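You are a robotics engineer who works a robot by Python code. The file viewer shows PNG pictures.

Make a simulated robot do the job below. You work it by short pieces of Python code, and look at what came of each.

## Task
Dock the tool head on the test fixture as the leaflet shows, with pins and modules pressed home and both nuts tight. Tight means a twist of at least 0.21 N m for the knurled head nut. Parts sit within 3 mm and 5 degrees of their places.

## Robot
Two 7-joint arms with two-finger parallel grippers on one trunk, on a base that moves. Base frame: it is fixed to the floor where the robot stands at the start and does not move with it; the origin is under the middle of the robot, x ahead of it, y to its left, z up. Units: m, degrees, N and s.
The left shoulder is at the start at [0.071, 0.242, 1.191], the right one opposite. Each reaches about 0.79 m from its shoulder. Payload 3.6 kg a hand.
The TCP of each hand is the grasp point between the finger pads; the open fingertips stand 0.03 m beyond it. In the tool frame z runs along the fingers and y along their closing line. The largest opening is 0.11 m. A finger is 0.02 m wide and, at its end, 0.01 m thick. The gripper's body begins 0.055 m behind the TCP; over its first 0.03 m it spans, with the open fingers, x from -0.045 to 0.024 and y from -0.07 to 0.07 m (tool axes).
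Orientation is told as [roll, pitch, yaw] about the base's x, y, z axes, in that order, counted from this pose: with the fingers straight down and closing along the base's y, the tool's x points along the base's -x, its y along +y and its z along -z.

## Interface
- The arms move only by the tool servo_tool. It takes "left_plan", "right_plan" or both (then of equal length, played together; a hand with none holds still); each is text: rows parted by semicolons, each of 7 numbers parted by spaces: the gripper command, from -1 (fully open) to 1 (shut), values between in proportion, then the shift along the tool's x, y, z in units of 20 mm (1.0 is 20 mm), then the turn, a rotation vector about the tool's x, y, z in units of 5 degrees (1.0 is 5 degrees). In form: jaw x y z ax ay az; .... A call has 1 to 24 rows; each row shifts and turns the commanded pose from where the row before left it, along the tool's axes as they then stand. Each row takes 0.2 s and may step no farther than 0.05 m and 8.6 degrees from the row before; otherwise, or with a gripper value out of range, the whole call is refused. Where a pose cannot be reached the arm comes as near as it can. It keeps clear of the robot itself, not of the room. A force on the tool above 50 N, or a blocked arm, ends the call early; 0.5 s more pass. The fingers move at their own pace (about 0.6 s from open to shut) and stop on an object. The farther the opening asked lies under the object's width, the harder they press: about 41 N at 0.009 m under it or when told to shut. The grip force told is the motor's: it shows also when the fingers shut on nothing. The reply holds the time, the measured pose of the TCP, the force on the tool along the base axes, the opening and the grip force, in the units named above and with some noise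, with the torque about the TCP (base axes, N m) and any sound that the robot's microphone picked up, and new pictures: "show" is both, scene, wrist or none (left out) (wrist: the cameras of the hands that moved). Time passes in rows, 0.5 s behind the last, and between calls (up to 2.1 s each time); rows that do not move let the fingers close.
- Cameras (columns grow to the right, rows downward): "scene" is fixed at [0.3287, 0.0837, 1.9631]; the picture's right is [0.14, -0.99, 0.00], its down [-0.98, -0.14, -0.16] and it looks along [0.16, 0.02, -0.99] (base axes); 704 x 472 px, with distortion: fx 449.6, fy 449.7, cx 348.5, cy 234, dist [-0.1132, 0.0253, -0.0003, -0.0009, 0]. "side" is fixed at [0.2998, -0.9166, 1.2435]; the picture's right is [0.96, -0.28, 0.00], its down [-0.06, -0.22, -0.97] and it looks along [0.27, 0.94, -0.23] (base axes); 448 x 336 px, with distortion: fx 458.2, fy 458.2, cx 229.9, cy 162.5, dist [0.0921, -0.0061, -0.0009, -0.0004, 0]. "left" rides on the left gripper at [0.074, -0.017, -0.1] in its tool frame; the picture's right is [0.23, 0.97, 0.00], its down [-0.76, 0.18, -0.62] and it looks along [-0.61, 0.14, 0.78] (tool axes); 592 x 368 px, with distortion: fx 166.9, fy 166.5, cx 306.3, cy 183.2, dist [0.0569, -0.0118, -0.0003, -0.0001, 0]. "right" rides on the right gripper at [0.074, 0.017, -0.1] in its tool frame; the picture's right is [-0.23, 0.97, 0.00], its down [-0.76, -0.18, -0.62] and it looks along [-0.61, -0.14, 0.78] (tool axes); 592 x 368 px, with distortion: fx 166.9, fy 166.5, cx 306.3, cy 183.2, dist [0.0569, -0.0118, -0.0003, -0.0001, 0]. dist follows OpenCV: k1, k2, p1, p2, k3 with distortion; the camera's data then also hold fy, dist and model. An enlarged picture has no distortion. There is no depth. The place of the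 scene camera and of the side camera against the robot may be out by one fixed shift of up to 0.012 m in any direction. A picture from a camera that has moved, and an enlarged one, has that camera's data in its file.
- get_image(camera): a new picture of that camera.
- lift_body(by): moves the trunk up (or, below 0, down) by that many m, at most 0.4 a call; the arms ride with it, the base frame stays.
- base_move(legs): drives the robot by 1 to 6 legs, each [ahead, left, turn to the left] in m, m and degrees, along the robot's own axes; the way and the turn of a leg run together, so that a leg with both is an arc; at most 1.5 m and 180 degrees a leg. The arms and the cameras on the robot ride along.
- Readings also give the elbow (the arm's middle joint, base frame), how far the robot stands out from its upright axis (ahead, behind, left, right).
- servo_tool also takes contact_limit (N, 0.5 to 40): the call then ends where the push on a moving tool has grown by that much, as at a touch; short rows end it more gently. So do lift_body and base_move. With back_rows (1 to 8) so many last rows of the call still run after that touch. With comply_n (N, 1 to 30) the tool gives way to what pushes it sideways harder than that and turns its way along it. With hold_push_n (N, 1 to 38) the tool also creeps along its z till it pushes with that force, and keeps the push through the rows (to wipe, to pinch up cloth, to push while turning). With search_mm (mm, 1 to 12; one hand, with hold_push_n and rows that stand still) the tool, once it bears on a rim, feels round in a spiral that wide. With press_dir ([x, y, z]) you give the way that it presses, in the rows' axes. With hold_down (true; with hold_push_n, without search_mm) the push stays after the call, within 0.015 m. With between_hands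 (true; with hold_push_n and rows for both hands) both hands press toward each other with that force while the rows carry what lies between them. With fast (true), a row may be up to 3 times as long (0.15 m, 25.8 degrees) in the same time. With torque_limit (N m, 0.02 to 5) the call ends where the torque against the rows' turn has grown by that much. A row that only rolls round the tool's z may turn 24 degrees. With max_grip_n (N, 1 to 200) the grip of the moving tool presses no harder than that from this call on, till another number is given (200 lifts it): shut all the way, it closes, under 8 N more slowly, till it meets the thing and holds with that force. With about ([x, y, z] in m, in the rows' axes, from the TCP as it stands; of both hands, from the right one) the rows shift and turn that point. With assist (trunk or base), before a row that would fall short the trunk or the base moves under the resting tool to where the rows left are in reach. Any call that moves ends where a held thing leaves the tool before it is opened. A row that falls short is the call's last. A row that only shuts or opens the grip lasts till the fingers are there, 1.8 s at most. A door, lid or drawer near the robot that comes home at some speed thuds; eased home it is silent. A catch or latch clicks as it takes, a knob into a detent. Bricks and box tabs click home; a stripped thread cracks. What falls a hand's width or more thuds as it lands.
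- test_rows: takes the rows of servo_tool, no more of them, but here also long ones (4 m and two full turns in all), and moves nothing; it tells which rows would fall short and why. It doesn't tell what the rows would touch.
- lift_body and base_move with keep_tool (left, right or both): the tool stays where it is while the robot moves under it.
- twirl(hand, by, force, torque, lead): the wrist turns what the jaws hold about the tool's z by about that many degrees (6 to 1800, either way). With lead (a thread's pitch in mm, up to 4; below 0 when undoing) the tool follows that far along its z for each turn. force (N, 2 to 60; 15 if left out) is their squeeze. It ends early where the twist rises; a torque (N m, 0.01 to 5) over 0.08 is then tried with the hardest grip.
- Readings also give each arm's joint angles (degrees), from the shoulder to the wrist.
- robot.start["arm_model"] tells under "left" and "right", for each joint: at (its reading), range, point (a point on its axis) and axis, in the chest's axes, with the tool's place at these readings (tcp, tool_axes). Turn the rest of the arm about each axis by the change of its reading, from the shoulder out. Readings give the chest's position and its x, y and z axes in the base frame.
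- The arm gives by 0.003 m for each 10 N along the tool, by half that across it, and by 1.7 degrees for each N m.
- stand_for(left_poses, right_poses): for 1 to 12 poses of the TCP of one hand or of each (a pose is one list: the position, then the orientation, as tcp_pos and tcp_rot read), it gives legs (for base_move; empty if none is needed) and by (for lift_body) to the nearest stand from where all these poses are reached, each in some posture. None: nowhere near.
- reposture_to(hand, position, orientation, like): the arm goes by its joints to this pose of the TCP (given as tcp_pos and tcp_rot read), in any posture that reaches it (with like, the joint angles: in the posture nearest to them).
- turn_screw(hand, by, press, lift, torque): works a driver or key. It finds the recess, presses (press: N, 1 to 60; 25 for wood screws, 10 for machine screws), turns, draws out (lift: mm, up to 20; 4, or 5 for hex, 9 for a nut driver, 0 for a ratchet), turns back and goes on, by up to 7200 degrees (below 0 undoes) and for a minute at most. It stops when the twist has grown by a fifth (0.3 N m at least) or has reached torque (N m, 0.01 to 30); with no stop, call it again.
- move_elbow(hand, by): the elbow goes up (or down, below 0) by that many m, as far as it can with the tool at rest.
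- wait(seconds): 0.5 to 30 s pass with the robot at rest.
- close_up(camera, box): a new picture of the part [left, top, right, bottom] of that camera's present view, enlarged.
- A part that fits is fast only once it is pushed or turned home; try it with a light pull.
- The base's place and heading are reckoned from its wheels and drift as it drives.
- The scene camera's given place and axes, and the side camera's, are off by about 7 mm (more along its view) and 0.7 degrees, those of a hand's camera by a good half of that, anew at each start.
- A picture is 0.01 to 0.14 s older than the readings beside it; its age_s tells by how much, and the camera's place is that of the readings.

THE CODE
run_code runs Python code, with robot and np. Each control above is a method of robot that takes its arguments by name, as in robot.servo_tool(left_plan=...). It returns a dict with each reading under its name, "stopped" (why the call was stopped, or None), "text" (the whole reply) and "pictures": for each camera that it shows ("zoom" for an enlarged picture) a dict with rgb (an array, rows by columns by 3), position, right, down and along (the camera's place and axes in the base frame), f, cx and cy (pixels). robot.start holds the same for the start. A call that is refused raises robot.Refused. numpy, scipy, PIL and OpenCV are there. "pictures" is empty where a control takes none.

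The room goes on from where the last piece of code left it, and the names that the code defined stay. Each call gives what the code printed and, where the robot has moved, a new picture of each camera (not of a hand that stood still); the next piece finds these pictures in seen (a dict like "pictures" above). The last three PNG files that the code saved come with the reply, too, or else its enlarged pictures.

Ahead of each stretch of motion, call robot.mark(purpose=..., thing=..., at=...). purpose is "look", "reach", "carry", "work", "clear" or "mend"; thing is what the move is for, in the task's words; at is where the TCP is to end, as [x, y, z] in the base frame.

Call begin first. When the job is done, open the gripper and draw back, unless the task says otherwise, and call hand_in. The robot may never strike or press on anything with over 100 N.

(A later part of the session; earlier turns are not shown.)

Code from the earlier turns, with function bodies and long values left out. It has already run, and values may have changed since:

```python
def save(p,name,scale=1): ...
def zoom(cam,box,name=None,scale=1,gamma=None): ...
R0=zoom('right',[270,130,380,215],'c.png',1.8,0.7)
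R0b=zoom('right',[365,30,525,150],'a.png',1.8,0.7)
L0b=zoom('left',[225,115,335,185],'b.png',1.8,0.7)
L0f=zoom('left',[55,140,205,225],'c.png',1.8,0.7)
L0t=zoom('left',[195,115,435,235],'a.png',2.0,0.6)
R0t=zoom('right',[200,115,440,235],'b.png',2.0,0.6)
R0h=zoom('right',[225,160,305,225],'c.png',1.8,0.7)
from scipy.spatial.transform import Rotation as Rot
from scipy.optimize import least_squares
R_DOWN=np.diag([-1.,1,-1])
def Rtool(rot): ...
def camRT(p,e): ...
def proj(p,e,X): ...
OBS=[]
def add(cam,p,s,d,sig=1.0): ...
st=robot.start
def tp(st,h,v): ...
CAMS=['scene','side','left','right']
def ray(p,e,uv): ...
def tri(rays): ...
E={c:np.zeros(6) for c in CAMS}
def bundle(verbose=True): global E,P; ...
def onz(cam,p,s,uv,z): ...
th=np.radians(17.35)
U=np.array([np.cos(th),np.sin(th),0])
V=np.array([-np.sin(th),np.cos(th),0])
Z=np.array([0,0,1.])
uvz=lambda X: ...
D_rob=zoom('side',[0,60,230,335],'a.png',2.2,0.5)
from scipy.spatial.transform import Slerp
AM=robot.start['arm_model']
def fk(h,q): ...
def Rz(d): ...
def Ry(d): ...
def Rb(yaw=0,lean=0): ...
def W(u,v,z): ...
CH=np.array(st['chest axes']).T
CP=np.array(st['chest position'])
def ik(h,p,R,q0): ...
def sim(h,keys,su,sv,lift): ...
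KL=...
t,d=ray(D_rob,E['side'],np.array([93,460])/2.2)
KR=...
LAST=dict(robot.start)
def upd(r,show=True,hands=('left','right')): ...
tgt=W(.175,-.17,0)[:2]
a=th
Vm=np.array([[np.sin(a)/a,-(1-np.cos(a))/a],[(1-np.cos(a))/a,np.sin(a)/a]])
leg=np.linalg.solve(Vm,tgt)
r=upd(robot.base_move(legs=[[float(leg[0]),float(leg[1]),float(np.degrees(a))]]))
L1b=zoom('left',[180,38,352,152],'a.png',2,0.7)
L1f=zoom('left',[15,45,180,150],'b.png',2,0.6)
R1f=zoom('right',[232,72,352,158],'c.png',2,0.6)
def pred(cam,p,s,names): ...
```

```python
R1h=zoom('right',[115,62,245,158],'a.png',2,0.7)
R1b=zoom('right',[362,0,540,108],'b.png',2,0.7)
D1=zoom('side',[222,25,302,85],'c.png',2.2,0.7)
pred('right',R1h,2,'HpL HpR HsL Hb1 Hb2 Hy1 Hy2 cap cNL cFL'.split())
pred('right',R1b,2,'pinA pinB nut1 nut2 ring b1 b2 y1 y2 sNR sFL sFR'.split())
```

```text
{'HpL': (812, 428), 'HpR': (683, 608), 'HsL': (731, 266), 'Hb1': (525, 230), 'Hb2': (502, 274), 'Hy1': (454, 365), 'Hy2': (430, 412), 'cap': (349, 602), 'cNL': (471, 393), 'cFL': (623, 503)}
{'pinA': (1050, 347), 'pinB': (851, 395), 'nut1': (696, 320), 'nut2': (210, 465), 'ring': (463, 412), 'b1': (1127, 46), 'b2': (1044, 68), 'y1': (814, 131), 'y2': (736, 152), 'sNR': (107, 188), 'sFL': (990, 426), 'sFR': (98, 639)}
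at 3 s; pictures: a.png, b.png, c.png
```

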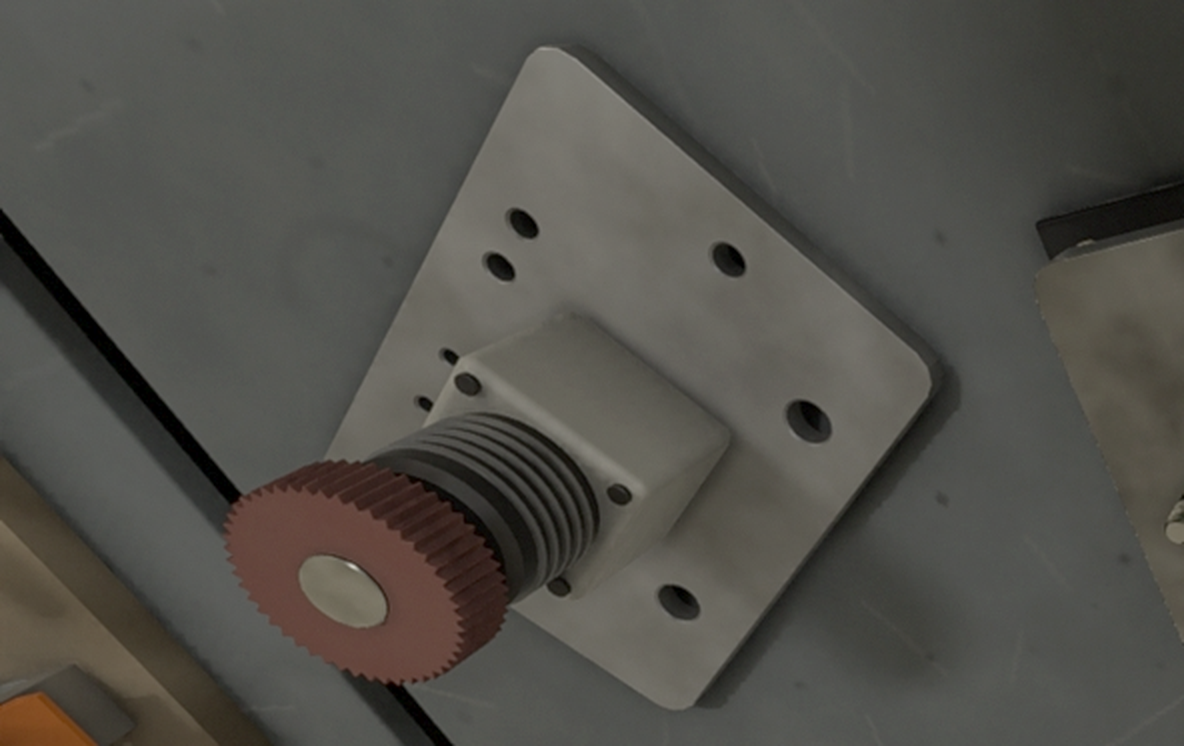

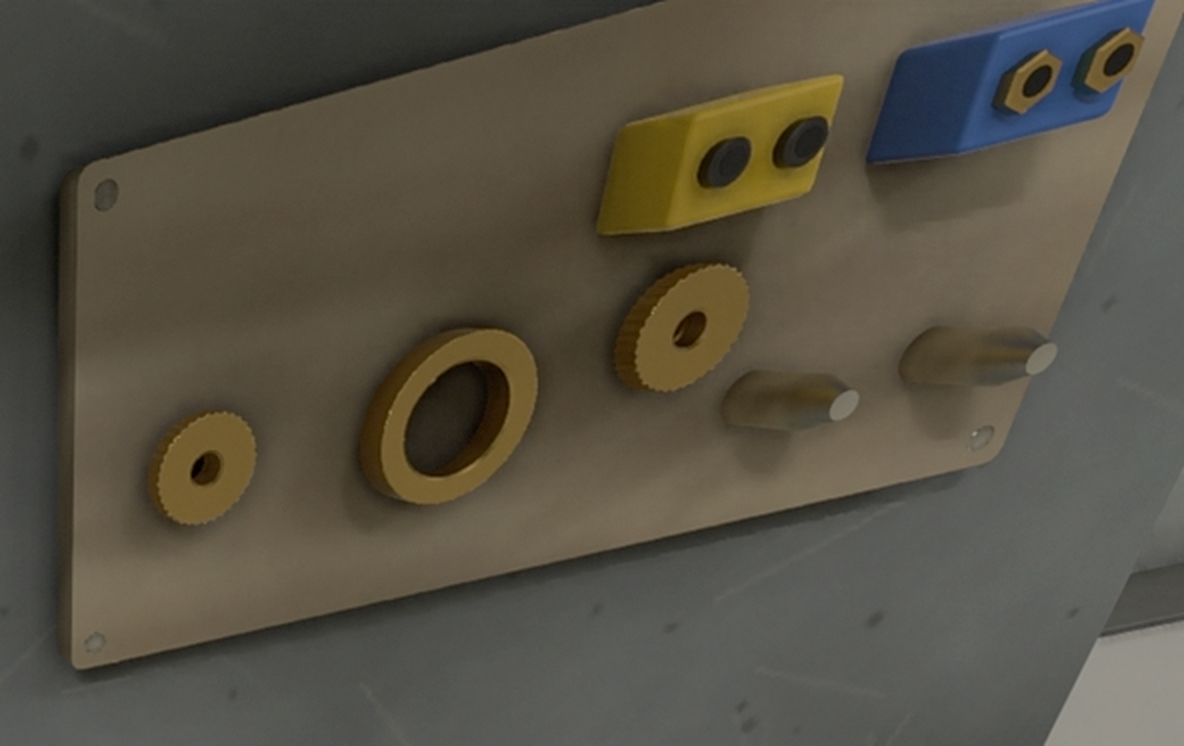

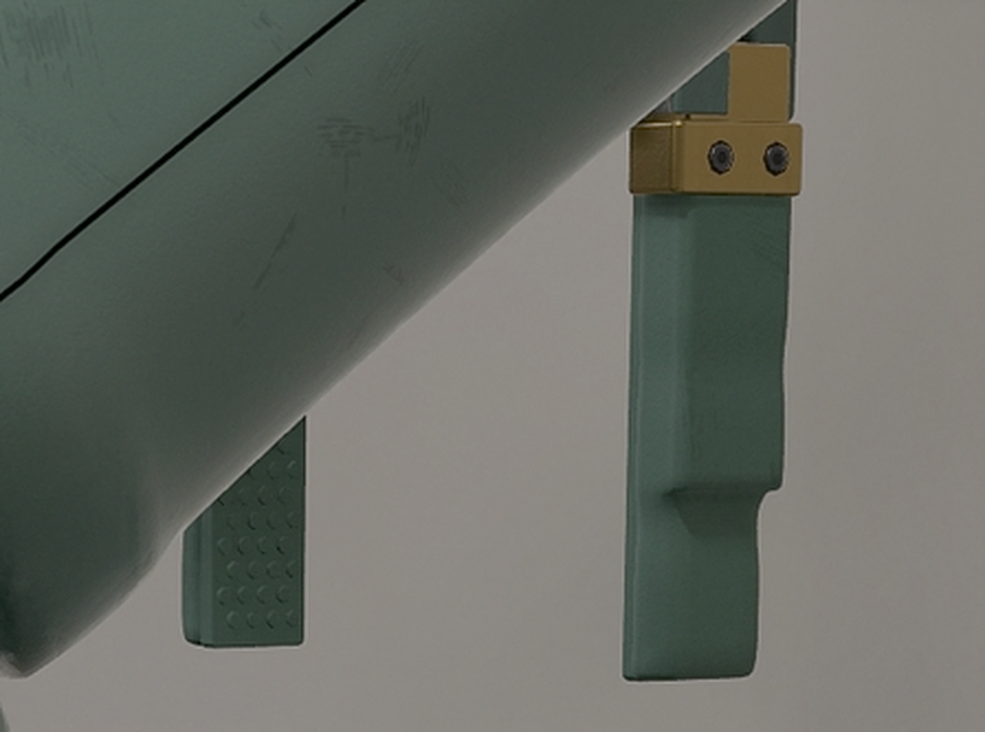

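```python
r=robot.get_image(camera='left'); print(r.keys(), r['text'])
r=robot.get_image(camera='left'); print(r.get('left_tcp_pos'), r['pictures']['left']['position'])
for p in (R0,R0b,R0h,R0t,L0b,L0f,L0t): p['pre']=True
add('left',L1b,2,dict(pinA=(926,656),pinB=(772,622),nut1=(689,495),nut2=(233,404),ring=(488,474),b1=(949,442),b2=(888,426),y1=(706,379),y2=(641,362),sNL=(1088,342),sNR=(115,75),sFL=(971,699),sFR=(176,522)))
add('left',L1f,2,dict(hL=(597,582),hR=(152,494),ctr=(268,357),stL=(540,474),bNL=(920,178),bFL=(1033,571)),1.5)
add('right',R1f,2,dict(hL=(809,529),hR=(471,601),ctr=(598,410),stL=(900,380),stR=(297,515)))
add('right',R1h,2,dict(HpL=(808,421),HpR=(679,602),HsL=(728,259),Hb1=(522,223),Hb2=(499,266),cap=(343,592),cNL=(466,384),cFL=(619,495)))
add('right',R1b,2,dict(pinA=(1041,358),pinB=(844,404),nut1=(689,328),nut2=(206,467),ring=(458,416),b1=(1120,59),b2=(1037,81),y1=(808,141),y2=(731,160),sNR=(106,194),sFL=(981,437),sFR=(95,642)))
# finger corners: (hand, sx, y, state)
FING={}
for h in ('left','right'):
    for nx,x in (('p',1),('m',-1)):
        for ny,y in (('p',.055),('m',-.055),('M',-.065)): FING[h[0]+nx+ny]=(h,x,y,st,True)
st1=dict(LAST)
FING.update(r1pm=('right',1,-.055,st1,False),r1mp=('right',-1,.055,st1,False))
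add('side',D1,2.2,dict(r1pm=(623,679),r1mp=(304,645)),2.5)
DR=np.zeros(3); FW=np.array([.009,.03])
def drift(p,d):
    if not p.get('pre'): return p
    R=Rz(np.degrees(d[2])); q=dict(p)
    for k in ('right','down','along'): q[k]=R@p[k]
    q['position']=R@p['position']+[d[0],d[1],0]; return q
GROUPS=[('hL','hR','ctr'),('stL','stR'),('sFL','sFR','sNL','sNR'),('HpL','HpR','HsL','Hb1','Hb2','Hy1','Hy2'),('bNL','bFL','bNR'),('nut1','nut2'),('pinA','pinB')]
def bundle(verbose=True):
    global E,P,DR,FW
    names=sorted({o[2] for o in OBS if o[2] not in FING and sum(q[2]==o[2] for q in OBS)>1})
    X0=np.array([P[n] if n in P else tri([ray(o[1],E[o[0]],o[3]) for o in OBS if o[2]==n]) for n in names])
    pics={}
    for o in OBS:
        if o[2] in FING or o[2] in names: pics.setdefault(id(o[1]),[]).append(o)
    use=[o for g in pics.values() for o in g]
    def un(x):
        d=x[24:27]; fw=x[27:29]; X={n:x[29+3*i:32+3*i] for i,n in enumerate(names)}
        Rd=Rz(np.degrees(d[2]))
        for n,(h,sx,y,s_,pre) in FING.items():
            q=tp(s_,h,[sx*fw[0],y,fw[1]]); X[n]=Rd@q+[d[0],d[1],0] if pre else q
        return {c:x[6*i:6*i+6] for i,c in enumerate(CAMS)},X,d,fw
    def f(x):
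        e,X,d,fw=un(x); r=[]
        for g in pics.values():
            uv=np.atleast_2d(proj(drift(g[0][1],d),e[g[0][0]],np.array([X[o[2]] for o in g])))
            r.append(((uv-np.array([o[3] for o in g]))/np.array([[o[4]] for o in g])).ravel())
        for c in CAMS:
            s=(0.012,1.) if c in('scene','side') else (0.005,0.6)
            r+= [e[c][:3]/s[0],e[c][3:]/np.radians(s[1])]
        r+=[d/[.01,.01,.02],(fw-[.0095,.03])/[.001,.001]]
        for g in GROUPS:
            z=np.array([X[n][2] for n in g]); r.append((z-z.mean())/0.0002)
        return np.concatenate(r)
    s=least_squares(f,np.r_[np.concatenate([E[c] for c in CAMS]),DR,FW,X0.ravel()],x_scale=0.01,max_nfev=8)
    E,P,DR,FW=un(s.x)
    for c in CAMS: print(c,E[c][:3]*1000,np.degrees(E[c][3:]))
    print('drift',DR,'fw',FW)
    if verbose: print('; '.join(f"{n} {(uvz(P[n])*1000).round(1)}" for n in names))
    res=s.fun[:2*len(use)].reshape(-1,2); print('rms',np.sqrt((res**2).mean()))
    for o,r in zip(use,res):
        if np.abs(r).max()>1.4: print(o[0],o[2],r.round(1))
bundle()
```

```text
dict_keys(['stopped', 'text', 'taken', 'pictures']) taken
None [0.4013 0.2832 1.2414]
scene [-4.0461  9.07   15.1147] [-0.0735  0.6141  0.3313]
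side [-8.5435  1.6516  2.5181] [-0.3691  0.447   0.1282]
left [-2.9515 -0.3295 -4.2543] [-0.5771 -0.5398  0.4532]
right [-3.357  -0.4574 -4.0273] [-0.0757  0.0703  0.1292]
drift [ 0.0006  0.0014 -0.0053] fw [0.0093 0.0301]
Hb1 [ 520.2 -512.6  860.3]; Hb2 [ 529.2 -528.2  860.2]; HpL [ 593.9 -460.4  860.3]; HpR [ 641.6 -543.5  860.2]; HsL [ 543.5 -456.9  860.3]; Hy1 [ 549.  -563.   860.2]; Hy2 [ 560.  -582.1  860.2]; b1 [547.  192.6 904.2]; b2 [546.9 174.5 903.9]; bFL [ 679.7 -135.8  862.3]; bNL [ 572.5 -134.7  862.3]; bNR [ 570.9 -346.3  862.4]; cFL [ 589.8 -493.2  920. ]; cNL [ 551.5 -514.3  920.4]; cap [ 581.5 -522.5  993.8]; ctr [ 625.3 -240.7  934.5]; hL [ 667.8 -193.2  934.6]; hR [ 667.3 -289.   934.6]; nut1 [585.7 120.9 881.4]; nut2 [590.  -14.9 881.5]; pinA [610.7 202.9 905. ]; pinB [610.2 153.2 905. ]; ring [593.8  59.6 880.5]; sFL [638.6 229.6 867.2]; sFR [636.8 -43.5 867.2]; sNL [519.5 230.6 867.2]; sNR [517.3 -42.6 867.2]; stL [ 626.3 -165.2  959.9]; stR [ 625.4 -316.8  960. ]; y1 [546.5 123.  903.3]; y2 [546.3 104.9 903.2]
rms 0.5959703353512017
right bNL [2.3 0.8]
right y2 [1.5 0.9]
right sNL [0.3 1.5]
left ctr [-1.4 -0.5]
side rpM [ 1.4 -0.2]
left sNL [ 1.6 -0.3]
left ctr [0.9 2.1]
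at 3 s; pictures: none, as the robot has not moved
```

```python
def jw(w): return float(np.clip(1-2*w/0.11,-1,1))
CMD={h:[np.array(LAST[h+'_tcp_pos']),Rtool(LAST[h+'_tcp_rot']),-1.0] for h in ('left','right')}
def meas(h): return np.array(LAST[h+'_tcp_pos']),Rtool(LAST[h+'_tcp_rot'])
def sync(h): CMD[h][0],CMD[h][1]=meas(h)
def rounded(pts,rad):
    pts=[np.array(p,float) for p in pts]; out=[pts[0]]
    for i in range(1,len(pts)-1):
        a,b,c=pts[i-1:i+2]; la=np.linalg.norm(a-b); lc=np.linalg.norm(c-b)
        ra=min(rad,la*.5); rc=min(rad,lc*.5)
        A=b+(a-b)/la*ra; C=b+(c-b)/lc*rc
        out+=[(1-t)**2*A+2*t*(1-t)*b+t*t*C for t in np.linspace(0,1,15)]
    out.append(pts[-1]); out=np.array(out)
    return out,np.r_[0,np.cumsum(np.linalg.norm(np.diff(out,axis=0),axis=1))]
def prof(n):
    w=np.array([min(1,(i+.7)/2.5,(n-i-.3)/2.5) for i in range(n)]); return np.cumsum(w)/w.sum()
def path(h,pts,R=None,jaw=None,step=.04,dang=8,n=None,rad=.05,rwin=(0,1),jwin=(0,.7),start=None):
    p0,Ra,j0=start or CMD[h]; R=Ra if R is None else R; jaw=j0 if jaw is None else jaw
    c,s=rounded([p0]+list(pts),rad); L=s[-1]; rv=Rot.from_matrix(Ra.T@R).as_rotvec(); ang=np.degrees(np.linalg.norm(rv))
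    win=lambda t,w: np.clip((t-w[0])/(w[1]-w[0]),0,1)
    if n is None:
        n=1
        while True:
            t=np.r_[0,prof(n)]
            if np.diff(t).max()*L<=step and np.diff(win(t,rwin)).max()*ang<=dang: break
            n+=1
    return [[np.array([np.interp(t*L,s,c[:,k]) for k in range(3)]),Ra@Rot.from_rotvec(rv*win(t,rwin)).as_matrix(),j0+(jaw-j0)*win(t,jwin)] for t in prof(n)]
def rows(h,poses):
    p,R,_=CMD[h]; out=[]
    for q,Q,j in poses:
        d=R.T@(q-p)/.02; w=np.degrees(Rot.from_matrix(R.T@Q).as_rotvec())/5
        out.append(' '.join(f'{x:.4f}' for x in [j,*d,*w])); p,R=q,Q
    return '; '.join(out)
def still(h,n=1,jaw=None): return [[CMD[h][0],CMD[h][1],CMD[h][2] if jaw is None else jaw]]*n
PAIRS={'left':[],'right':[]}
def go(left=None,right=None,quiet=False,**kw):
    pl={h:p for h,p in (('left',left),('right',right)) if p}
    r=robot.servo_tool(**{h+'_plan':rows(h,p) for h,p in pl.items()},**kw)
    upd(r,not quiet,tuple(pl))
    for h,p in pl.items():
        CMD[h]=list(p[-1]); m,M=meas(h)
        if not quiet: print('  meas-cmd',h,(uvz(m-CMD[h][0])*1000).round(1),np.degrees(Rot.from_matrix(M@CMD[h][1].T).as_rotvec()).round(2))
        if r['stopped'] or 'hold_push_n' in kw or 'comply_n' in kw: sync(h)
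        if h in r['pictures']: PAIRS[h].append((m,M,{k:v for k,v in r['pictures'][h].items() if k!='rgb'}))
    return r
def test(left=None,right=None):
    print(robot.test_rows(**{h+'_plan':rows(h,p) for h,p in (('left',left),('right',right)) if p})['text'])
def at(p,z): return np.array([p[0],p[1],z])
pl=path('left',[at(P['pinA'],1.02),at(P['pinA'],.95)],Rb(0),jw(.036),n=13)
pr=path('right',[at(P['cap'],1.15),at(P['cap'],1.09)],Rb(-10),jw(.085),n=13)
test(pl,pr)
robot.mark(purpose='reach',thing='pin',at=list(at(P['pinA'],.905)))
r=go(pl,pr,show='wrist')
```

```text
every row is in reach
t 6.0 stopped: None
  left uvz [0.6089 0.2025 0.9485] rot [-0.2, -0.1, 17.8] F [0.2 0.4 0.6] T [-0.04, 0.01, -0.02] open 0.0357 0.0 q [75.7, 71.3, -72.9, 110.7, 116.2, -107.2, 72.6]
  right uvz [ 0.5828 -0.5237  1.09  ] rot [-0.2, 0.1, 7.6] F [-1.   0.  -1.8] T [-0.01, 0.03, 0.04] open 0.0842 0.1 q [134.9, 71.9, -115.5, 117.2, -114.2, 115.3, -165.0]
  > left joints allow a turn about the tool's z of: [250.0, -100.0]
  > right joints allow a turn about the tool's z of: [340.0, -10.0]
  meas-cmd left [-1.8 -0.4 -1.5] [-0.16 -0.16  0.45]
  meas-cmd right [ 1.3 -1.3  0. ] [-0.21  0.07  0.25]
at 6 s; pictures: scene, right, left, side
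```

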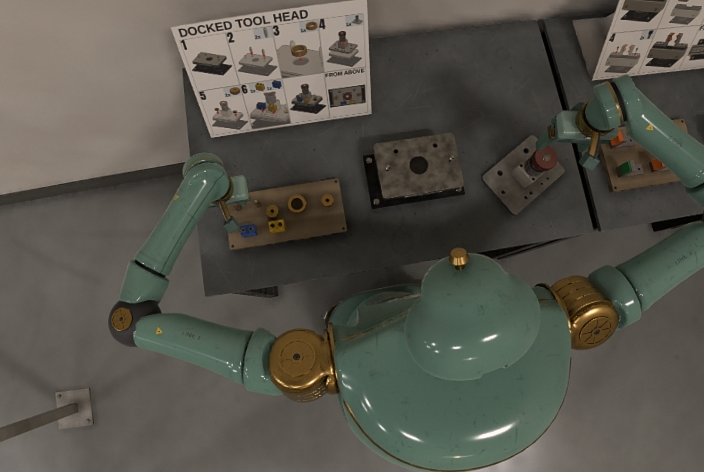

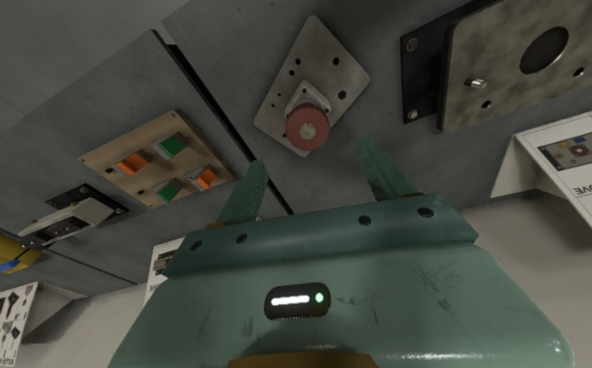

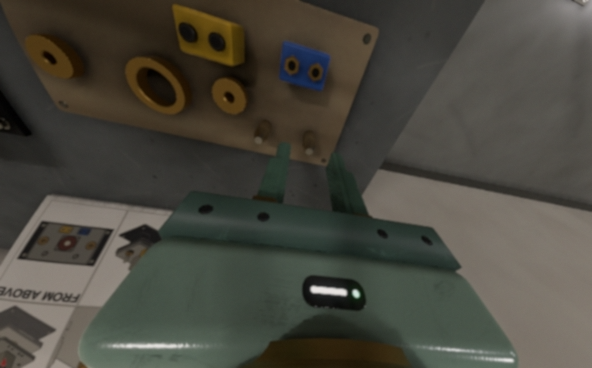

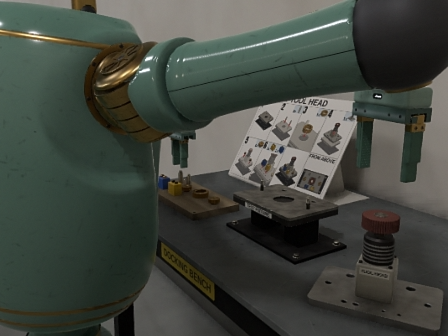

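```python
L2a=zoom('left',[240,100,360,180],'a.png',2,0.6)
L2b=zoom('left',[115,15,385,170],'b.png',2,0.7)
D2=zoom('side',[150,135,225,195],'c.png',2.4,0.6)
print(L2a['position'],PAIRS['left'][-1][2]['position'],L2a['along'],PAIRS['left'][-1][2]['along'])
pred('left',L2a,2,'pinA pinB sFL'.split())
pred('left',L2b,2,'nut1 ring b1 b2 y1 y2 sNL'.split())
```

```text
[0.4552 0.3373 1.0496] [0.4552 0.3373 1.0496] [ 0.5372  0.3158 -0.7822] [ 0.5372  0.3158 -0.7822]
{'pinA': (685, 482), 'pinB': (205, 379), 'sFL': (824, 565)}
{'nut1': (488, 386), 'ring': (179, 354), 'b1': (876, 274), 'b2': (768, 244), 'y1': (437, 151), 'y2': (311, 115), 'sNL': (1103, 133)}
at 6 s; pictures: a.png, b.png, c.png
```

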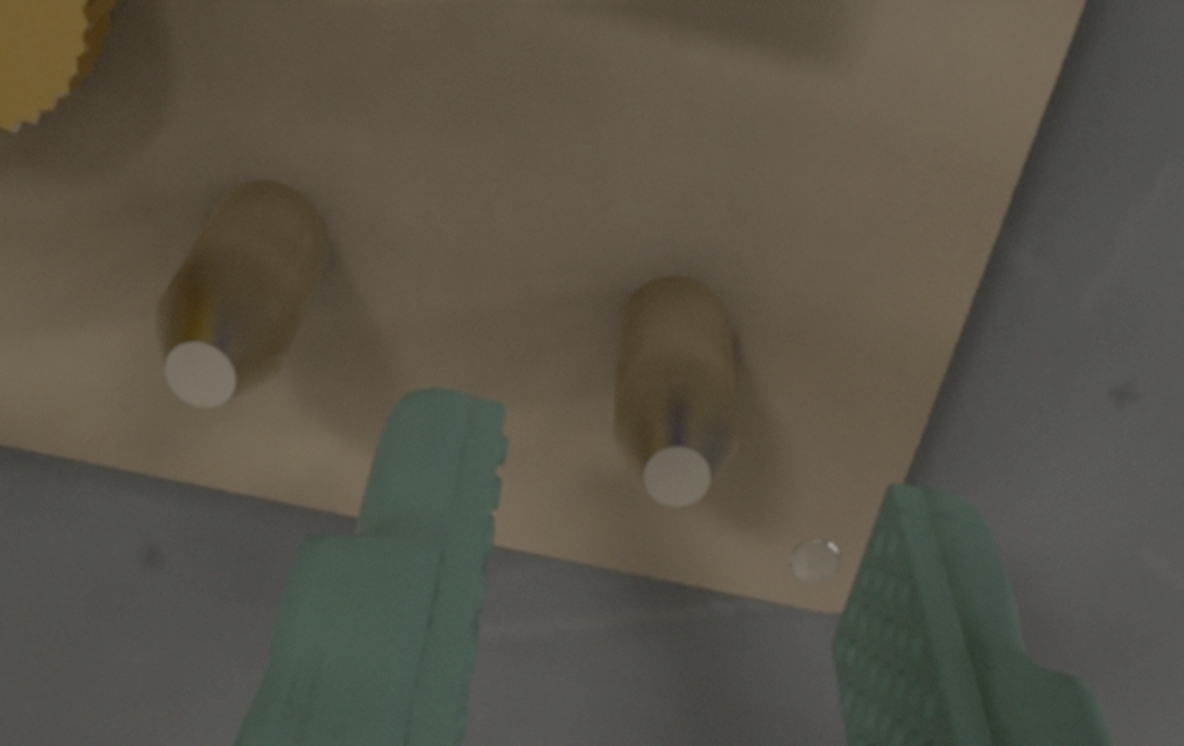

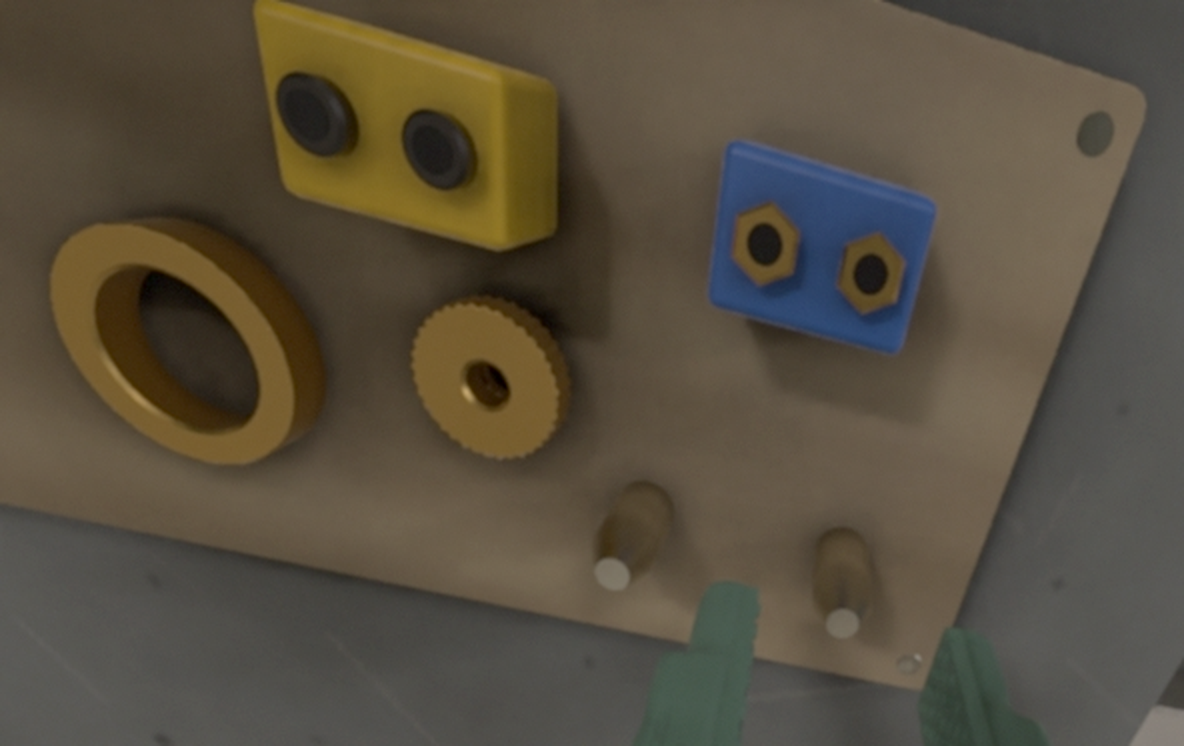

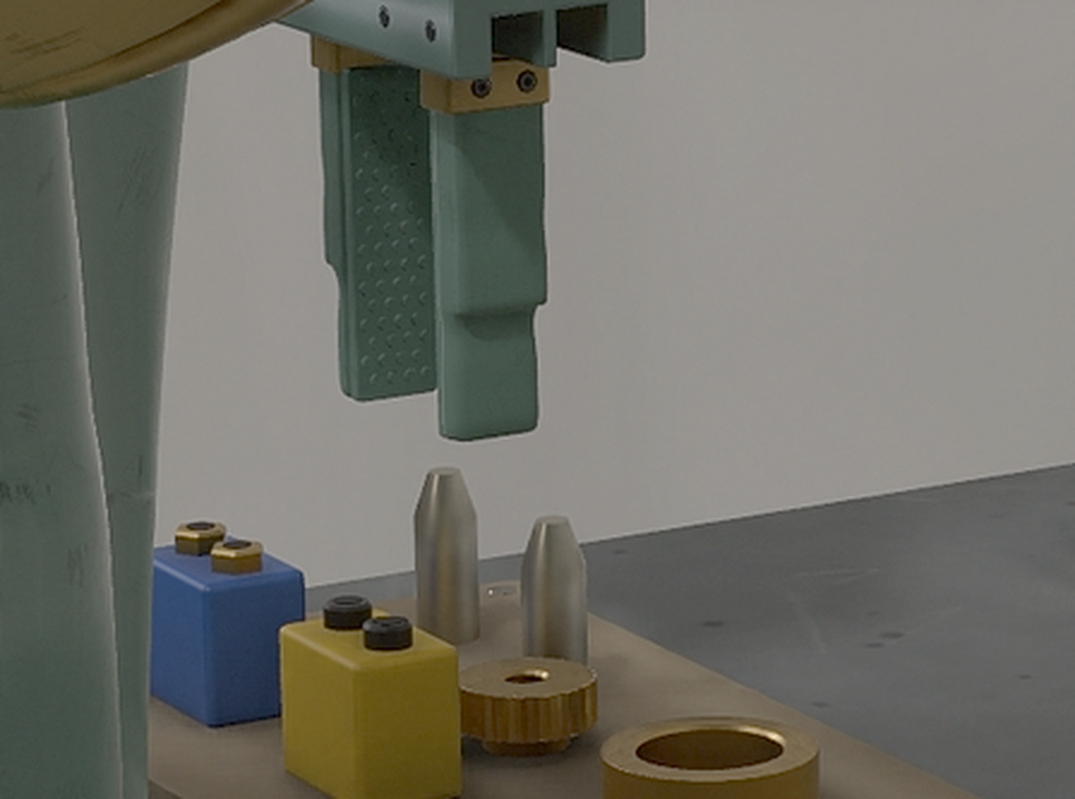

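```python
R2h=zoom('right',[235,48,385,158],'a.png',2,0.7)
R2f=zoom('right',[395,15,591,135],'b.png',2,0.7)
D2r=zoom('side',[335,110,447,195],'c.png',2.4,0.6)
pred('right',R2h,2,'HpL HsL Hb1 Hb2 Hy1 Hy2 cap cNL cFL'.split())
pred('right',R2f,2,'hL hR ctr stR bNR'.split())
```

```text
{'HpL': (823, 309), 'HsL': (781, 79), 'Hb1': (519, 81), 'Hb2': (475, 154), 'Hy1': (386, 302), 'Hy2': (343, 376), 'cap': (587, 554), 'cNL': (565, 274), 'cFL': (720, 411)}
{'hL': (1115, 356), 'hR': (569, 546), 'ctr': (907, 231), 'stR': (552, 428), 'bNR': (132, 173)}
at 6 s; pictures: a.png, b.png, c.png
```

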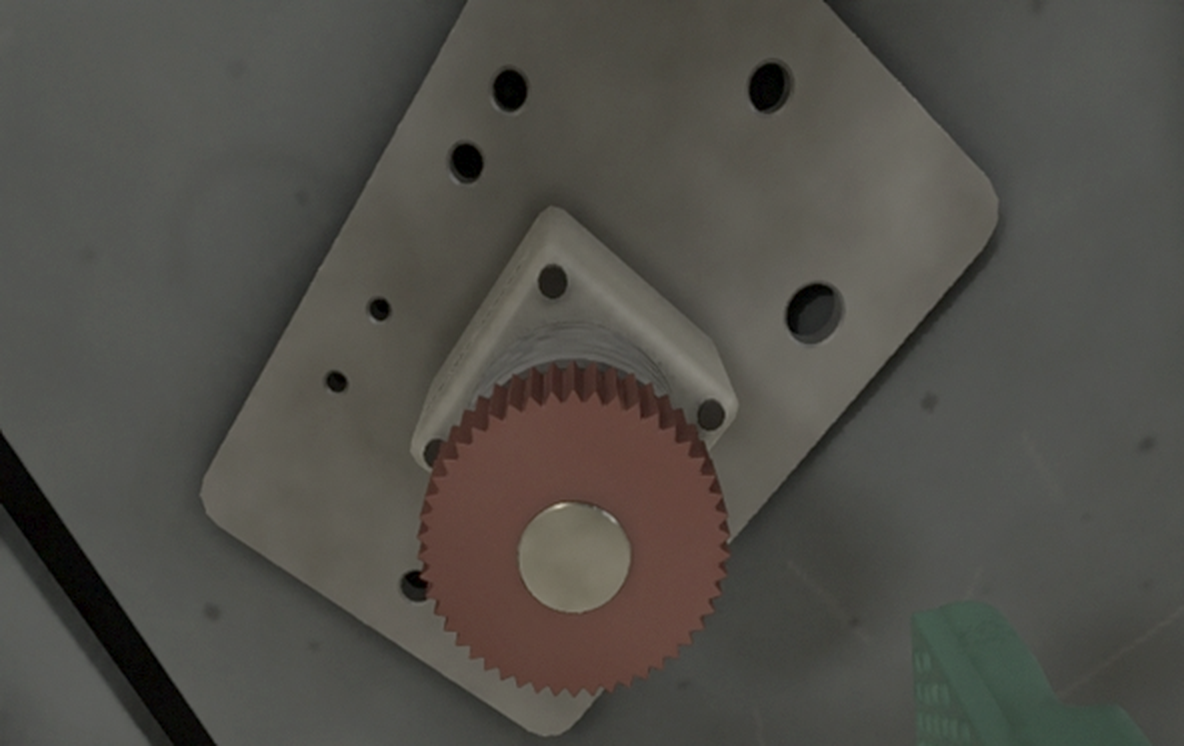

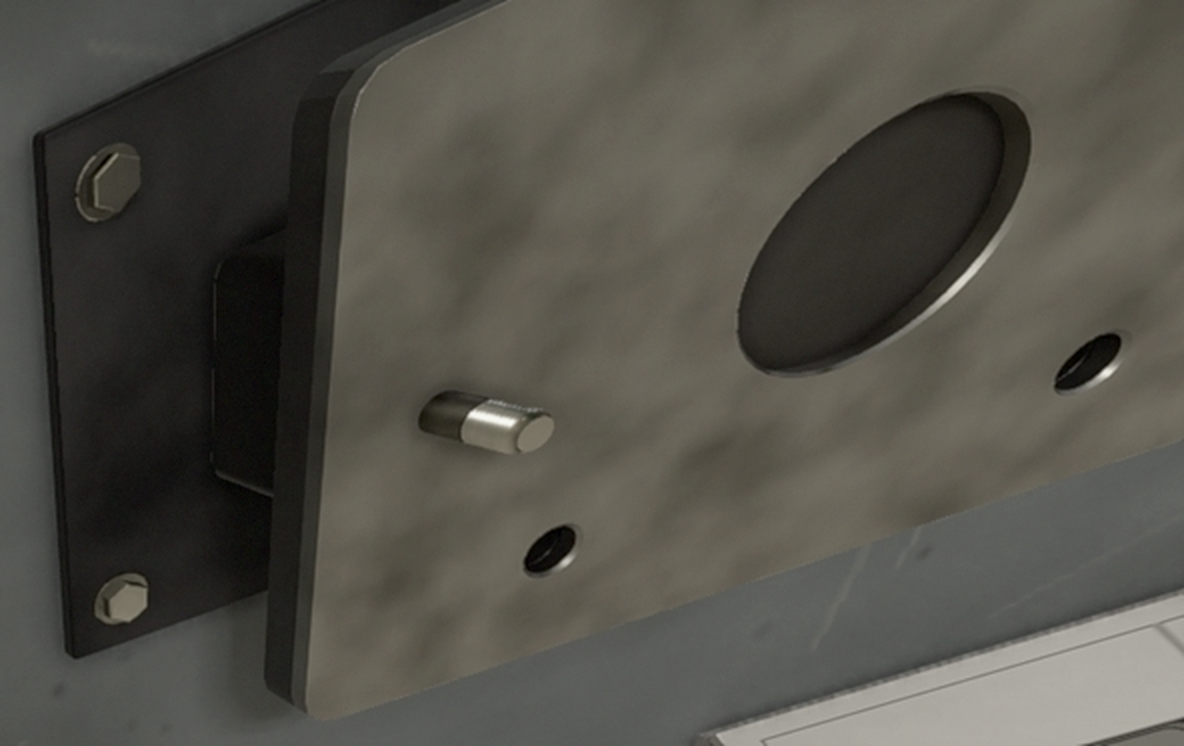

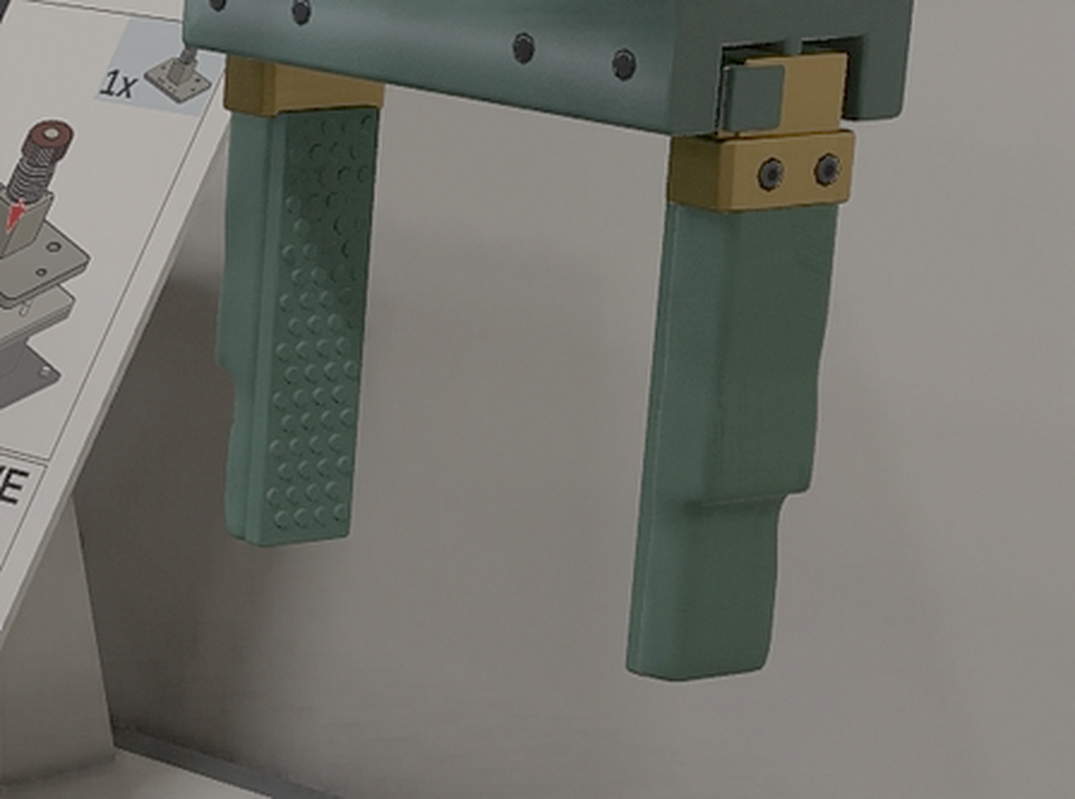

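```python
def mount(h):
    s=1 if h=='left' else -1; a=np.radians(13.15); b=np.radians(38.5)
    rad=np.array([np.cos(a),-s*np.sin(a),0]); right=np.array([s*np.sin(a),np.cos(a),0])
    along=-rad*np.sin(b)+Z*np.cos(b); down=np.cross(along,right)
    return np.array([.074,-s*.0173,-.1004]),np.c_[right,down,along]
def tcp_of(h,p):
    R,t=camRT(p,np.zeros(6)); m,M=mount(h); Rt=R@M.T; return t-Rt@m,Rt
def stof(h,p):
    t,R=tcp_of(h,p); return {h+'_tcp_pos':t,h+'_tcp_rot':Rot.from_matrix(R@R_DOWN).as_euler('xyz',degrees=True)}
print(stof('left',L0t),stof('right',R0t),stof('left',L1b),stof('right',R1f),stof('left',L2a),stof('right',R2h),sep='\n')
print(LAST['left_tcp_pos'],LAST['right_tcp_pos'])
s0={**stof('left',L0t),**stof('right',R0t)}; s1=stof('right',R1f); s2={**stof('left',L2a),**stof('right',R2h)}
for k,v in FING.items(): FING[k]=(v[0],v[1],v[2],s0 if v[4] else s1,v[4])
FING.update(l2pp=('left',1,.0179,s2,False),l2mp=('left',-1,.0179,s2,False),l2pm=('left',1,-.0179,s2,False),r2pp=('right',1,.0421,s2,False),r2mp=('right',-1,.0421,s2,False),r2pm=('right',1,-.0421,s2,False))
add('left',L2a,2,dict(pinA=(677,476),pinB=(200,374),sFL=(816,560)),1.2)
add('left',L2a,2,dict(l2pp=(889,488),l2mp=(831,645),l2pm=(506,406)),2)
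add('left',L2b,2,dict(nut1=(486,385),ring=(176,347),b1=(871,274),b2=(765,244),y1=(435,151),y2=(309,114),sNL=(1095,134)))
add('side',D2,2.4,dict(l2pp=(358,400),l2mp=(437,391),l2pm=(439,433)),1.5)
add('side',D2,2.4,dict(pinA=(444,471),pinB=(552,521),nut1=(528,677),b1=(200,527),b2=(237,545),y1=(347,602),y2=(387,622),ring=(710,747)))
add('right',R2h,2,dict(HpL=(815,313),HsL=(771,86),Hb1=(509,89),Hb2=(465,163),Hy1=(379,310),Hy2=(335,382),cap=(574,557),cNL=(552,282),cFL=(711,415)))
add('right',R2f,2,dict(hL=(1092,361),hR=(553,550),ctr=(885,232),stR=(536,433),bNR=(117,181)),1.5)
add('side',D2r,2.4,dict(r2pp=(260,546),r2mp=(350,537),r2pm=(626,670)),2)
bundle()
```

```text
{'left_tcp_pos': array([0.3682, 0.3358, 1.1415]), 'left_tcp_rot': array([ 0.0665, -0.0462,  0.0874])}
{'right_tcp_pos': array([ 0.4108, -0.0314,  1.2182]), 'right_tcp_rot': array([ 0.0184, -0.0066,  0.0514])}
{'left_tcp_pos': array([0.4666, 0.3221, 1.141 ]), 'left_tcp_rot': array([-0.0446,  0.0004, 17.6913])}
{'right_tcp_pos': array([ 0.6195, -0.0136,  1.2178]), 'right_tcp_rot': array([ 0.002 ,  0.015 , 17.7367])}
{'left_tcp_pos': array([0.5208, 0.3758, 0.9493]), 'left_tcp_rot': array([-0.2628, -0.1047, 17.6549])}
{'right_tcp_pos': array([ 0.7128, -0.3255,  1.0897]), 'right_tcp_rot': array([-0.2574,  0.0795,  7.6681])}
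[0.5208, 0.3749, 0.9485] [0.7125, -0.3261, 1.09]
scene [-8.0312 10.1469 10.675 ] [-0.013   0.8171  0.3054]
side [-6.3192  2.6562 -1.9553] [-0.3114  0.3536  0.0419]
left [-0.9365  0.7787 -4.1803] [-0.4845 -0.6566  0.3554]
right [-2.4455  0.8712 -5.6963] [-0.0986 -0.0527  0.0318]
drift [-0.0002  0.0016 -0.0059] fw [0.0094 0.0301]
Hb1 [ 520.7 -515.5  860.2]; Hb2 [ 529.8 -531.2  860.2]; HpL [ 594.6 -462.6  860.2]; HpR [ 642.6 -546.3  860.2]; HsL [ 544.  -459.2  860.2]; Hy1 [ 549.9 -566.   860.2]; Hy2 [ 560.8 -585.2  860.2]; b1 [547.3 193.7 903.6]; b2 [547.2 175.7 903.4]; bFL [ 680.8 -136.2  861.8]; bNL [ 573.  -135.1  861.8]; bNR [ 571.6 -348.4  861.9]; cFL [ 590.3 -495.2  920.8]; cNL [ 552.2 -517.1  920.4]; cap [ 582.1 -524.9  994.3]; ctr [ 626.1 -241.6  934.1]; hL [ 669.1 -193.9  934. ]; hR [ 668.5 -290.3  934.2]; nut1 [586.2 121.7 880.9]; nut2 [590.6 -14.6 881. ]; pinA [611.1 203.9 904.4]; pinB [610.8 154.2 904.4]; ring [594.1  60.  880.2]; sFL [639.  230.5 866.6]; sFR [637.6 -43.3 866.6]; sNL [519.9 231.6 866.5]; sNR [517.5 -42.4 866.5]; stL [ 627.1 -165.4  960. ]; stR [ 626.3 -318.   960. ]; y1 [546.9 124.  902.8]; y2 [546.6 105.8 902.8]
rms 0.6895923100209986
right stL [ 1.4 -0.8]
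right bNL [2.3 0.8]
right y2 [1.7 0.8]
right sNL [0.1 1.9]
right cFL [ 1.5 -0.4]
left ring [-2.   0.8]
right rpm [ 2.3 -0.8]
right rmm [ 1.5 -0.2]
right rpp [-2.  -0.2]
side rpM [ 1.6 -0.2]
left ctr [1.2 1.7]
right ctr [-1.7  0.8]
side r1pm [-2.  -0.2]
left l2pp [-1.7 -1.1]
left ring [0.3 2.2]
left sNL [ 1.5 -0.6]
side nut1 [-1.4  0.3]
side ring [-1.8  0.2]
right hL [1.7 0.6]
right ctr [1.2 1.6]
side r2pm [-1.4 -0.8]
at 6 s; pictures: none, as the robot has not moved
```

```python
CAMP={'left':L2a,'right':R2h}
def meas(h): return tcp_of(h,CAMP[h])
def go(left=None,right=None,quiet=False,**kw):
    pl={h:p for h,p in (('left',left),('right',right)) if p}
    kw.setdefault('show','wrist')
    r=robot.servo_tool(**{h+'_plan':rows(h,p) for h,p in pl.items()},**kw)
    upd(r,not quiet,tuple(pl))
    for h,p in pl.items():
        CMD[h]=list(p[-1])
        if h not in r['pictures']: continue
        CAMP[h]=r['pictures'][h]; m,M=meas(h)
        if not quiet: print('  cam tcp',(uvz(m)*1000).round(1),'meas-cmd',(uvz(m-CMD[h][0])*1000).round(1),np.degrees(Rot.from_matrix(M@CMD[h][1].T).as_rotvec()).round(2))
        if r['stopped'] or 'hold_push_n' in kw or 'comply_n' in kw: sync(h)
    return r
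sync('left'); sync('right')
g=at(P['pinA'],.904)
robot.mark(purpose='reach',thing='pin',at=list(g))
pl=path('left',[g],Rb(0),step=.018)
pl+=[[pl[-1][0],pl[-1][1],1.0]]*2
r=go(pl)
L3=zoom('left',[255,135,355,205],'a.png',2,0.6)
D3=zoom('side',[150,145,225,205],'b.png',2.4,0.6)
pred('left',L3,2,['pinA'])
```

```text
t 7.9 stopped: None
  left uvz [0.611  0.2022 0.9045] rot [0.3, 0.2, 17.2] F [-0.9 -0.   0.1] T [0.0, -0.01, 0.02] open 0.0124 41.1 q [72.6, 69.6, -76.9, 108.2, 108.5, -99.3, 68.4]
  > left_mean force: [-0.35, 0.25, 0.06]
  > right_mean force: [-0.16, 0.38, 0.17]
  > left joints allow a turn about the tool's z of: [240.0, -100.0]
  cam tcp [612.6 203.5 904. ] meas-cmd [ 1.5 -0.4 -0. ] [ 0.27  0.09 -0.19]
{'pinA': (650, 434)}
at 8 s; pictures: scene, left, side, a.png, b.png
```

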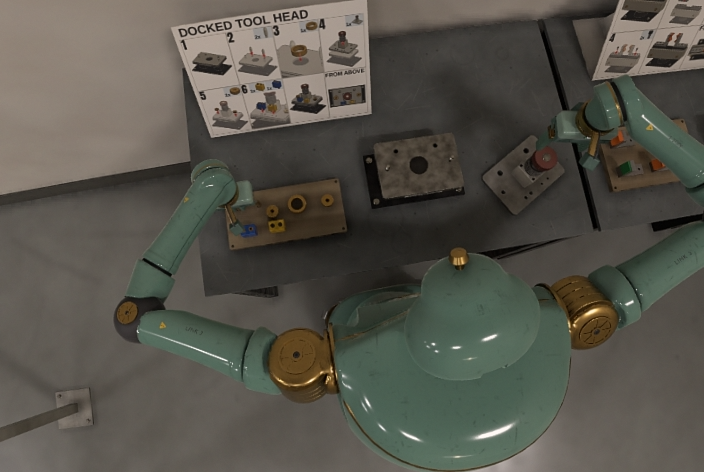

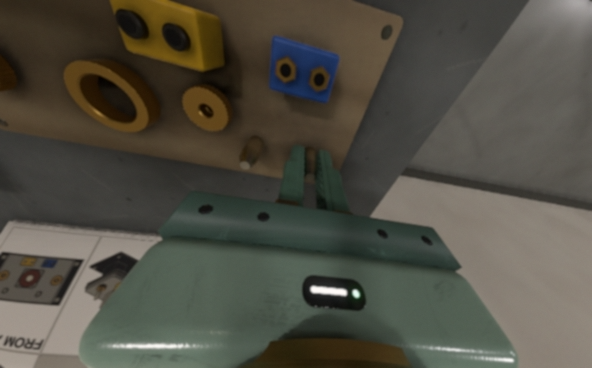

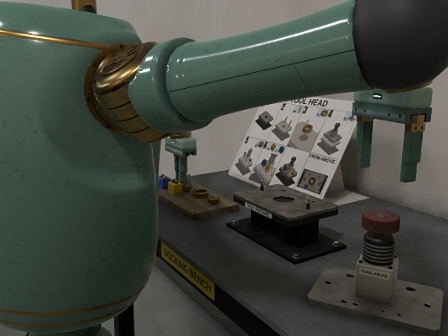

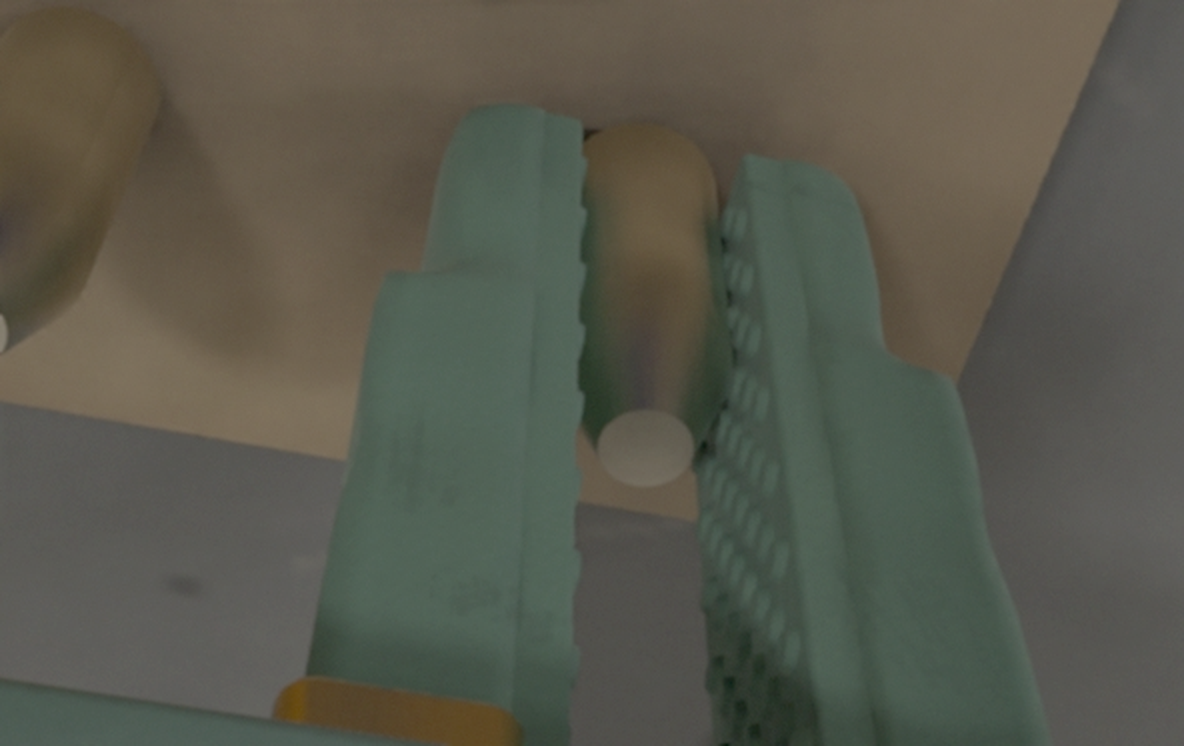

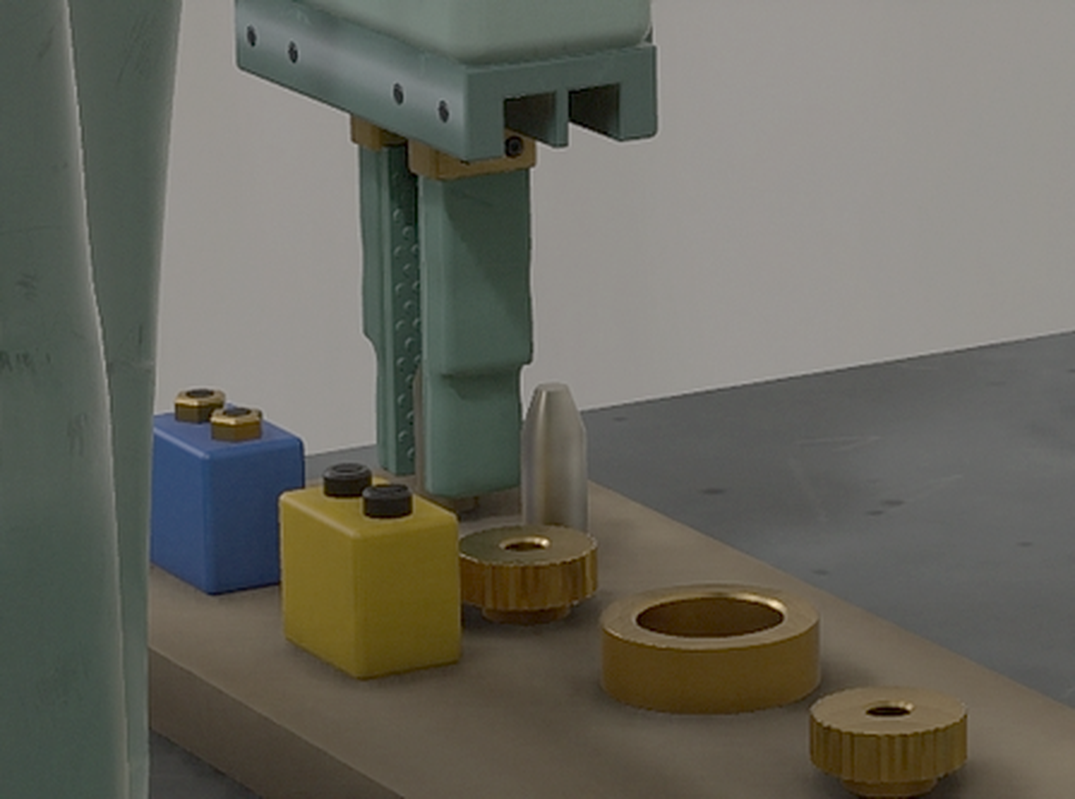

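```python
sync('left')
offA=np.array([0.001,0,0])@np.array([U,V,Z])
t=at(P['hR'],.993)+offA
robot.mark(purpose='carry',thing='pin',at=list(at(t,.972)))
p0=CMD['left'][0]
pl=path('left',[at(p0,.93)],n=2)
pl+=path('left',[at(p0,1.0),W(.655,-.08,1.045),at(t,1.045),t],Rb(0),start=pl[-1],step=.042,rad=.045)
pl+=[pl[-1]]
print(len(pl)); test(pl)
r=go(pl)
L4=zoom('left',[255,105,365,180],'a.png',2,0.6)
D4=zoom('side',[290,165,345,210],'b.png',2.4,0.6)
pred('left',L4,2,['hR']); pred('side',D4,2.4,['hR'])
```

```text
20
every row is in reach
t 12.3 stopped: None
  left uvz [ 0.668  -0.292   0.9945] rot [-0.1, 0.3, 17.2] F [ 0.7 -0.1  0.3] T [-0.02, -0.01, 0.01] open 0.0124 40.8 q [94.9, -14.1, -86.1, 56.4, 121.8, -112.5, 106.6]
  > left joints allow a turn about the tool's z of: [290.0, -90.0]
  cam tcp [ 669.  -289.5  993.3] meas-cmd [-0.5  0.7  0.3] [-0.06  0.12 -0.11]
{'hR': (576, 373)}
{'hR': (468, 648)}
at 12 s; pictures: scene, left, side, a.png, b.png
```

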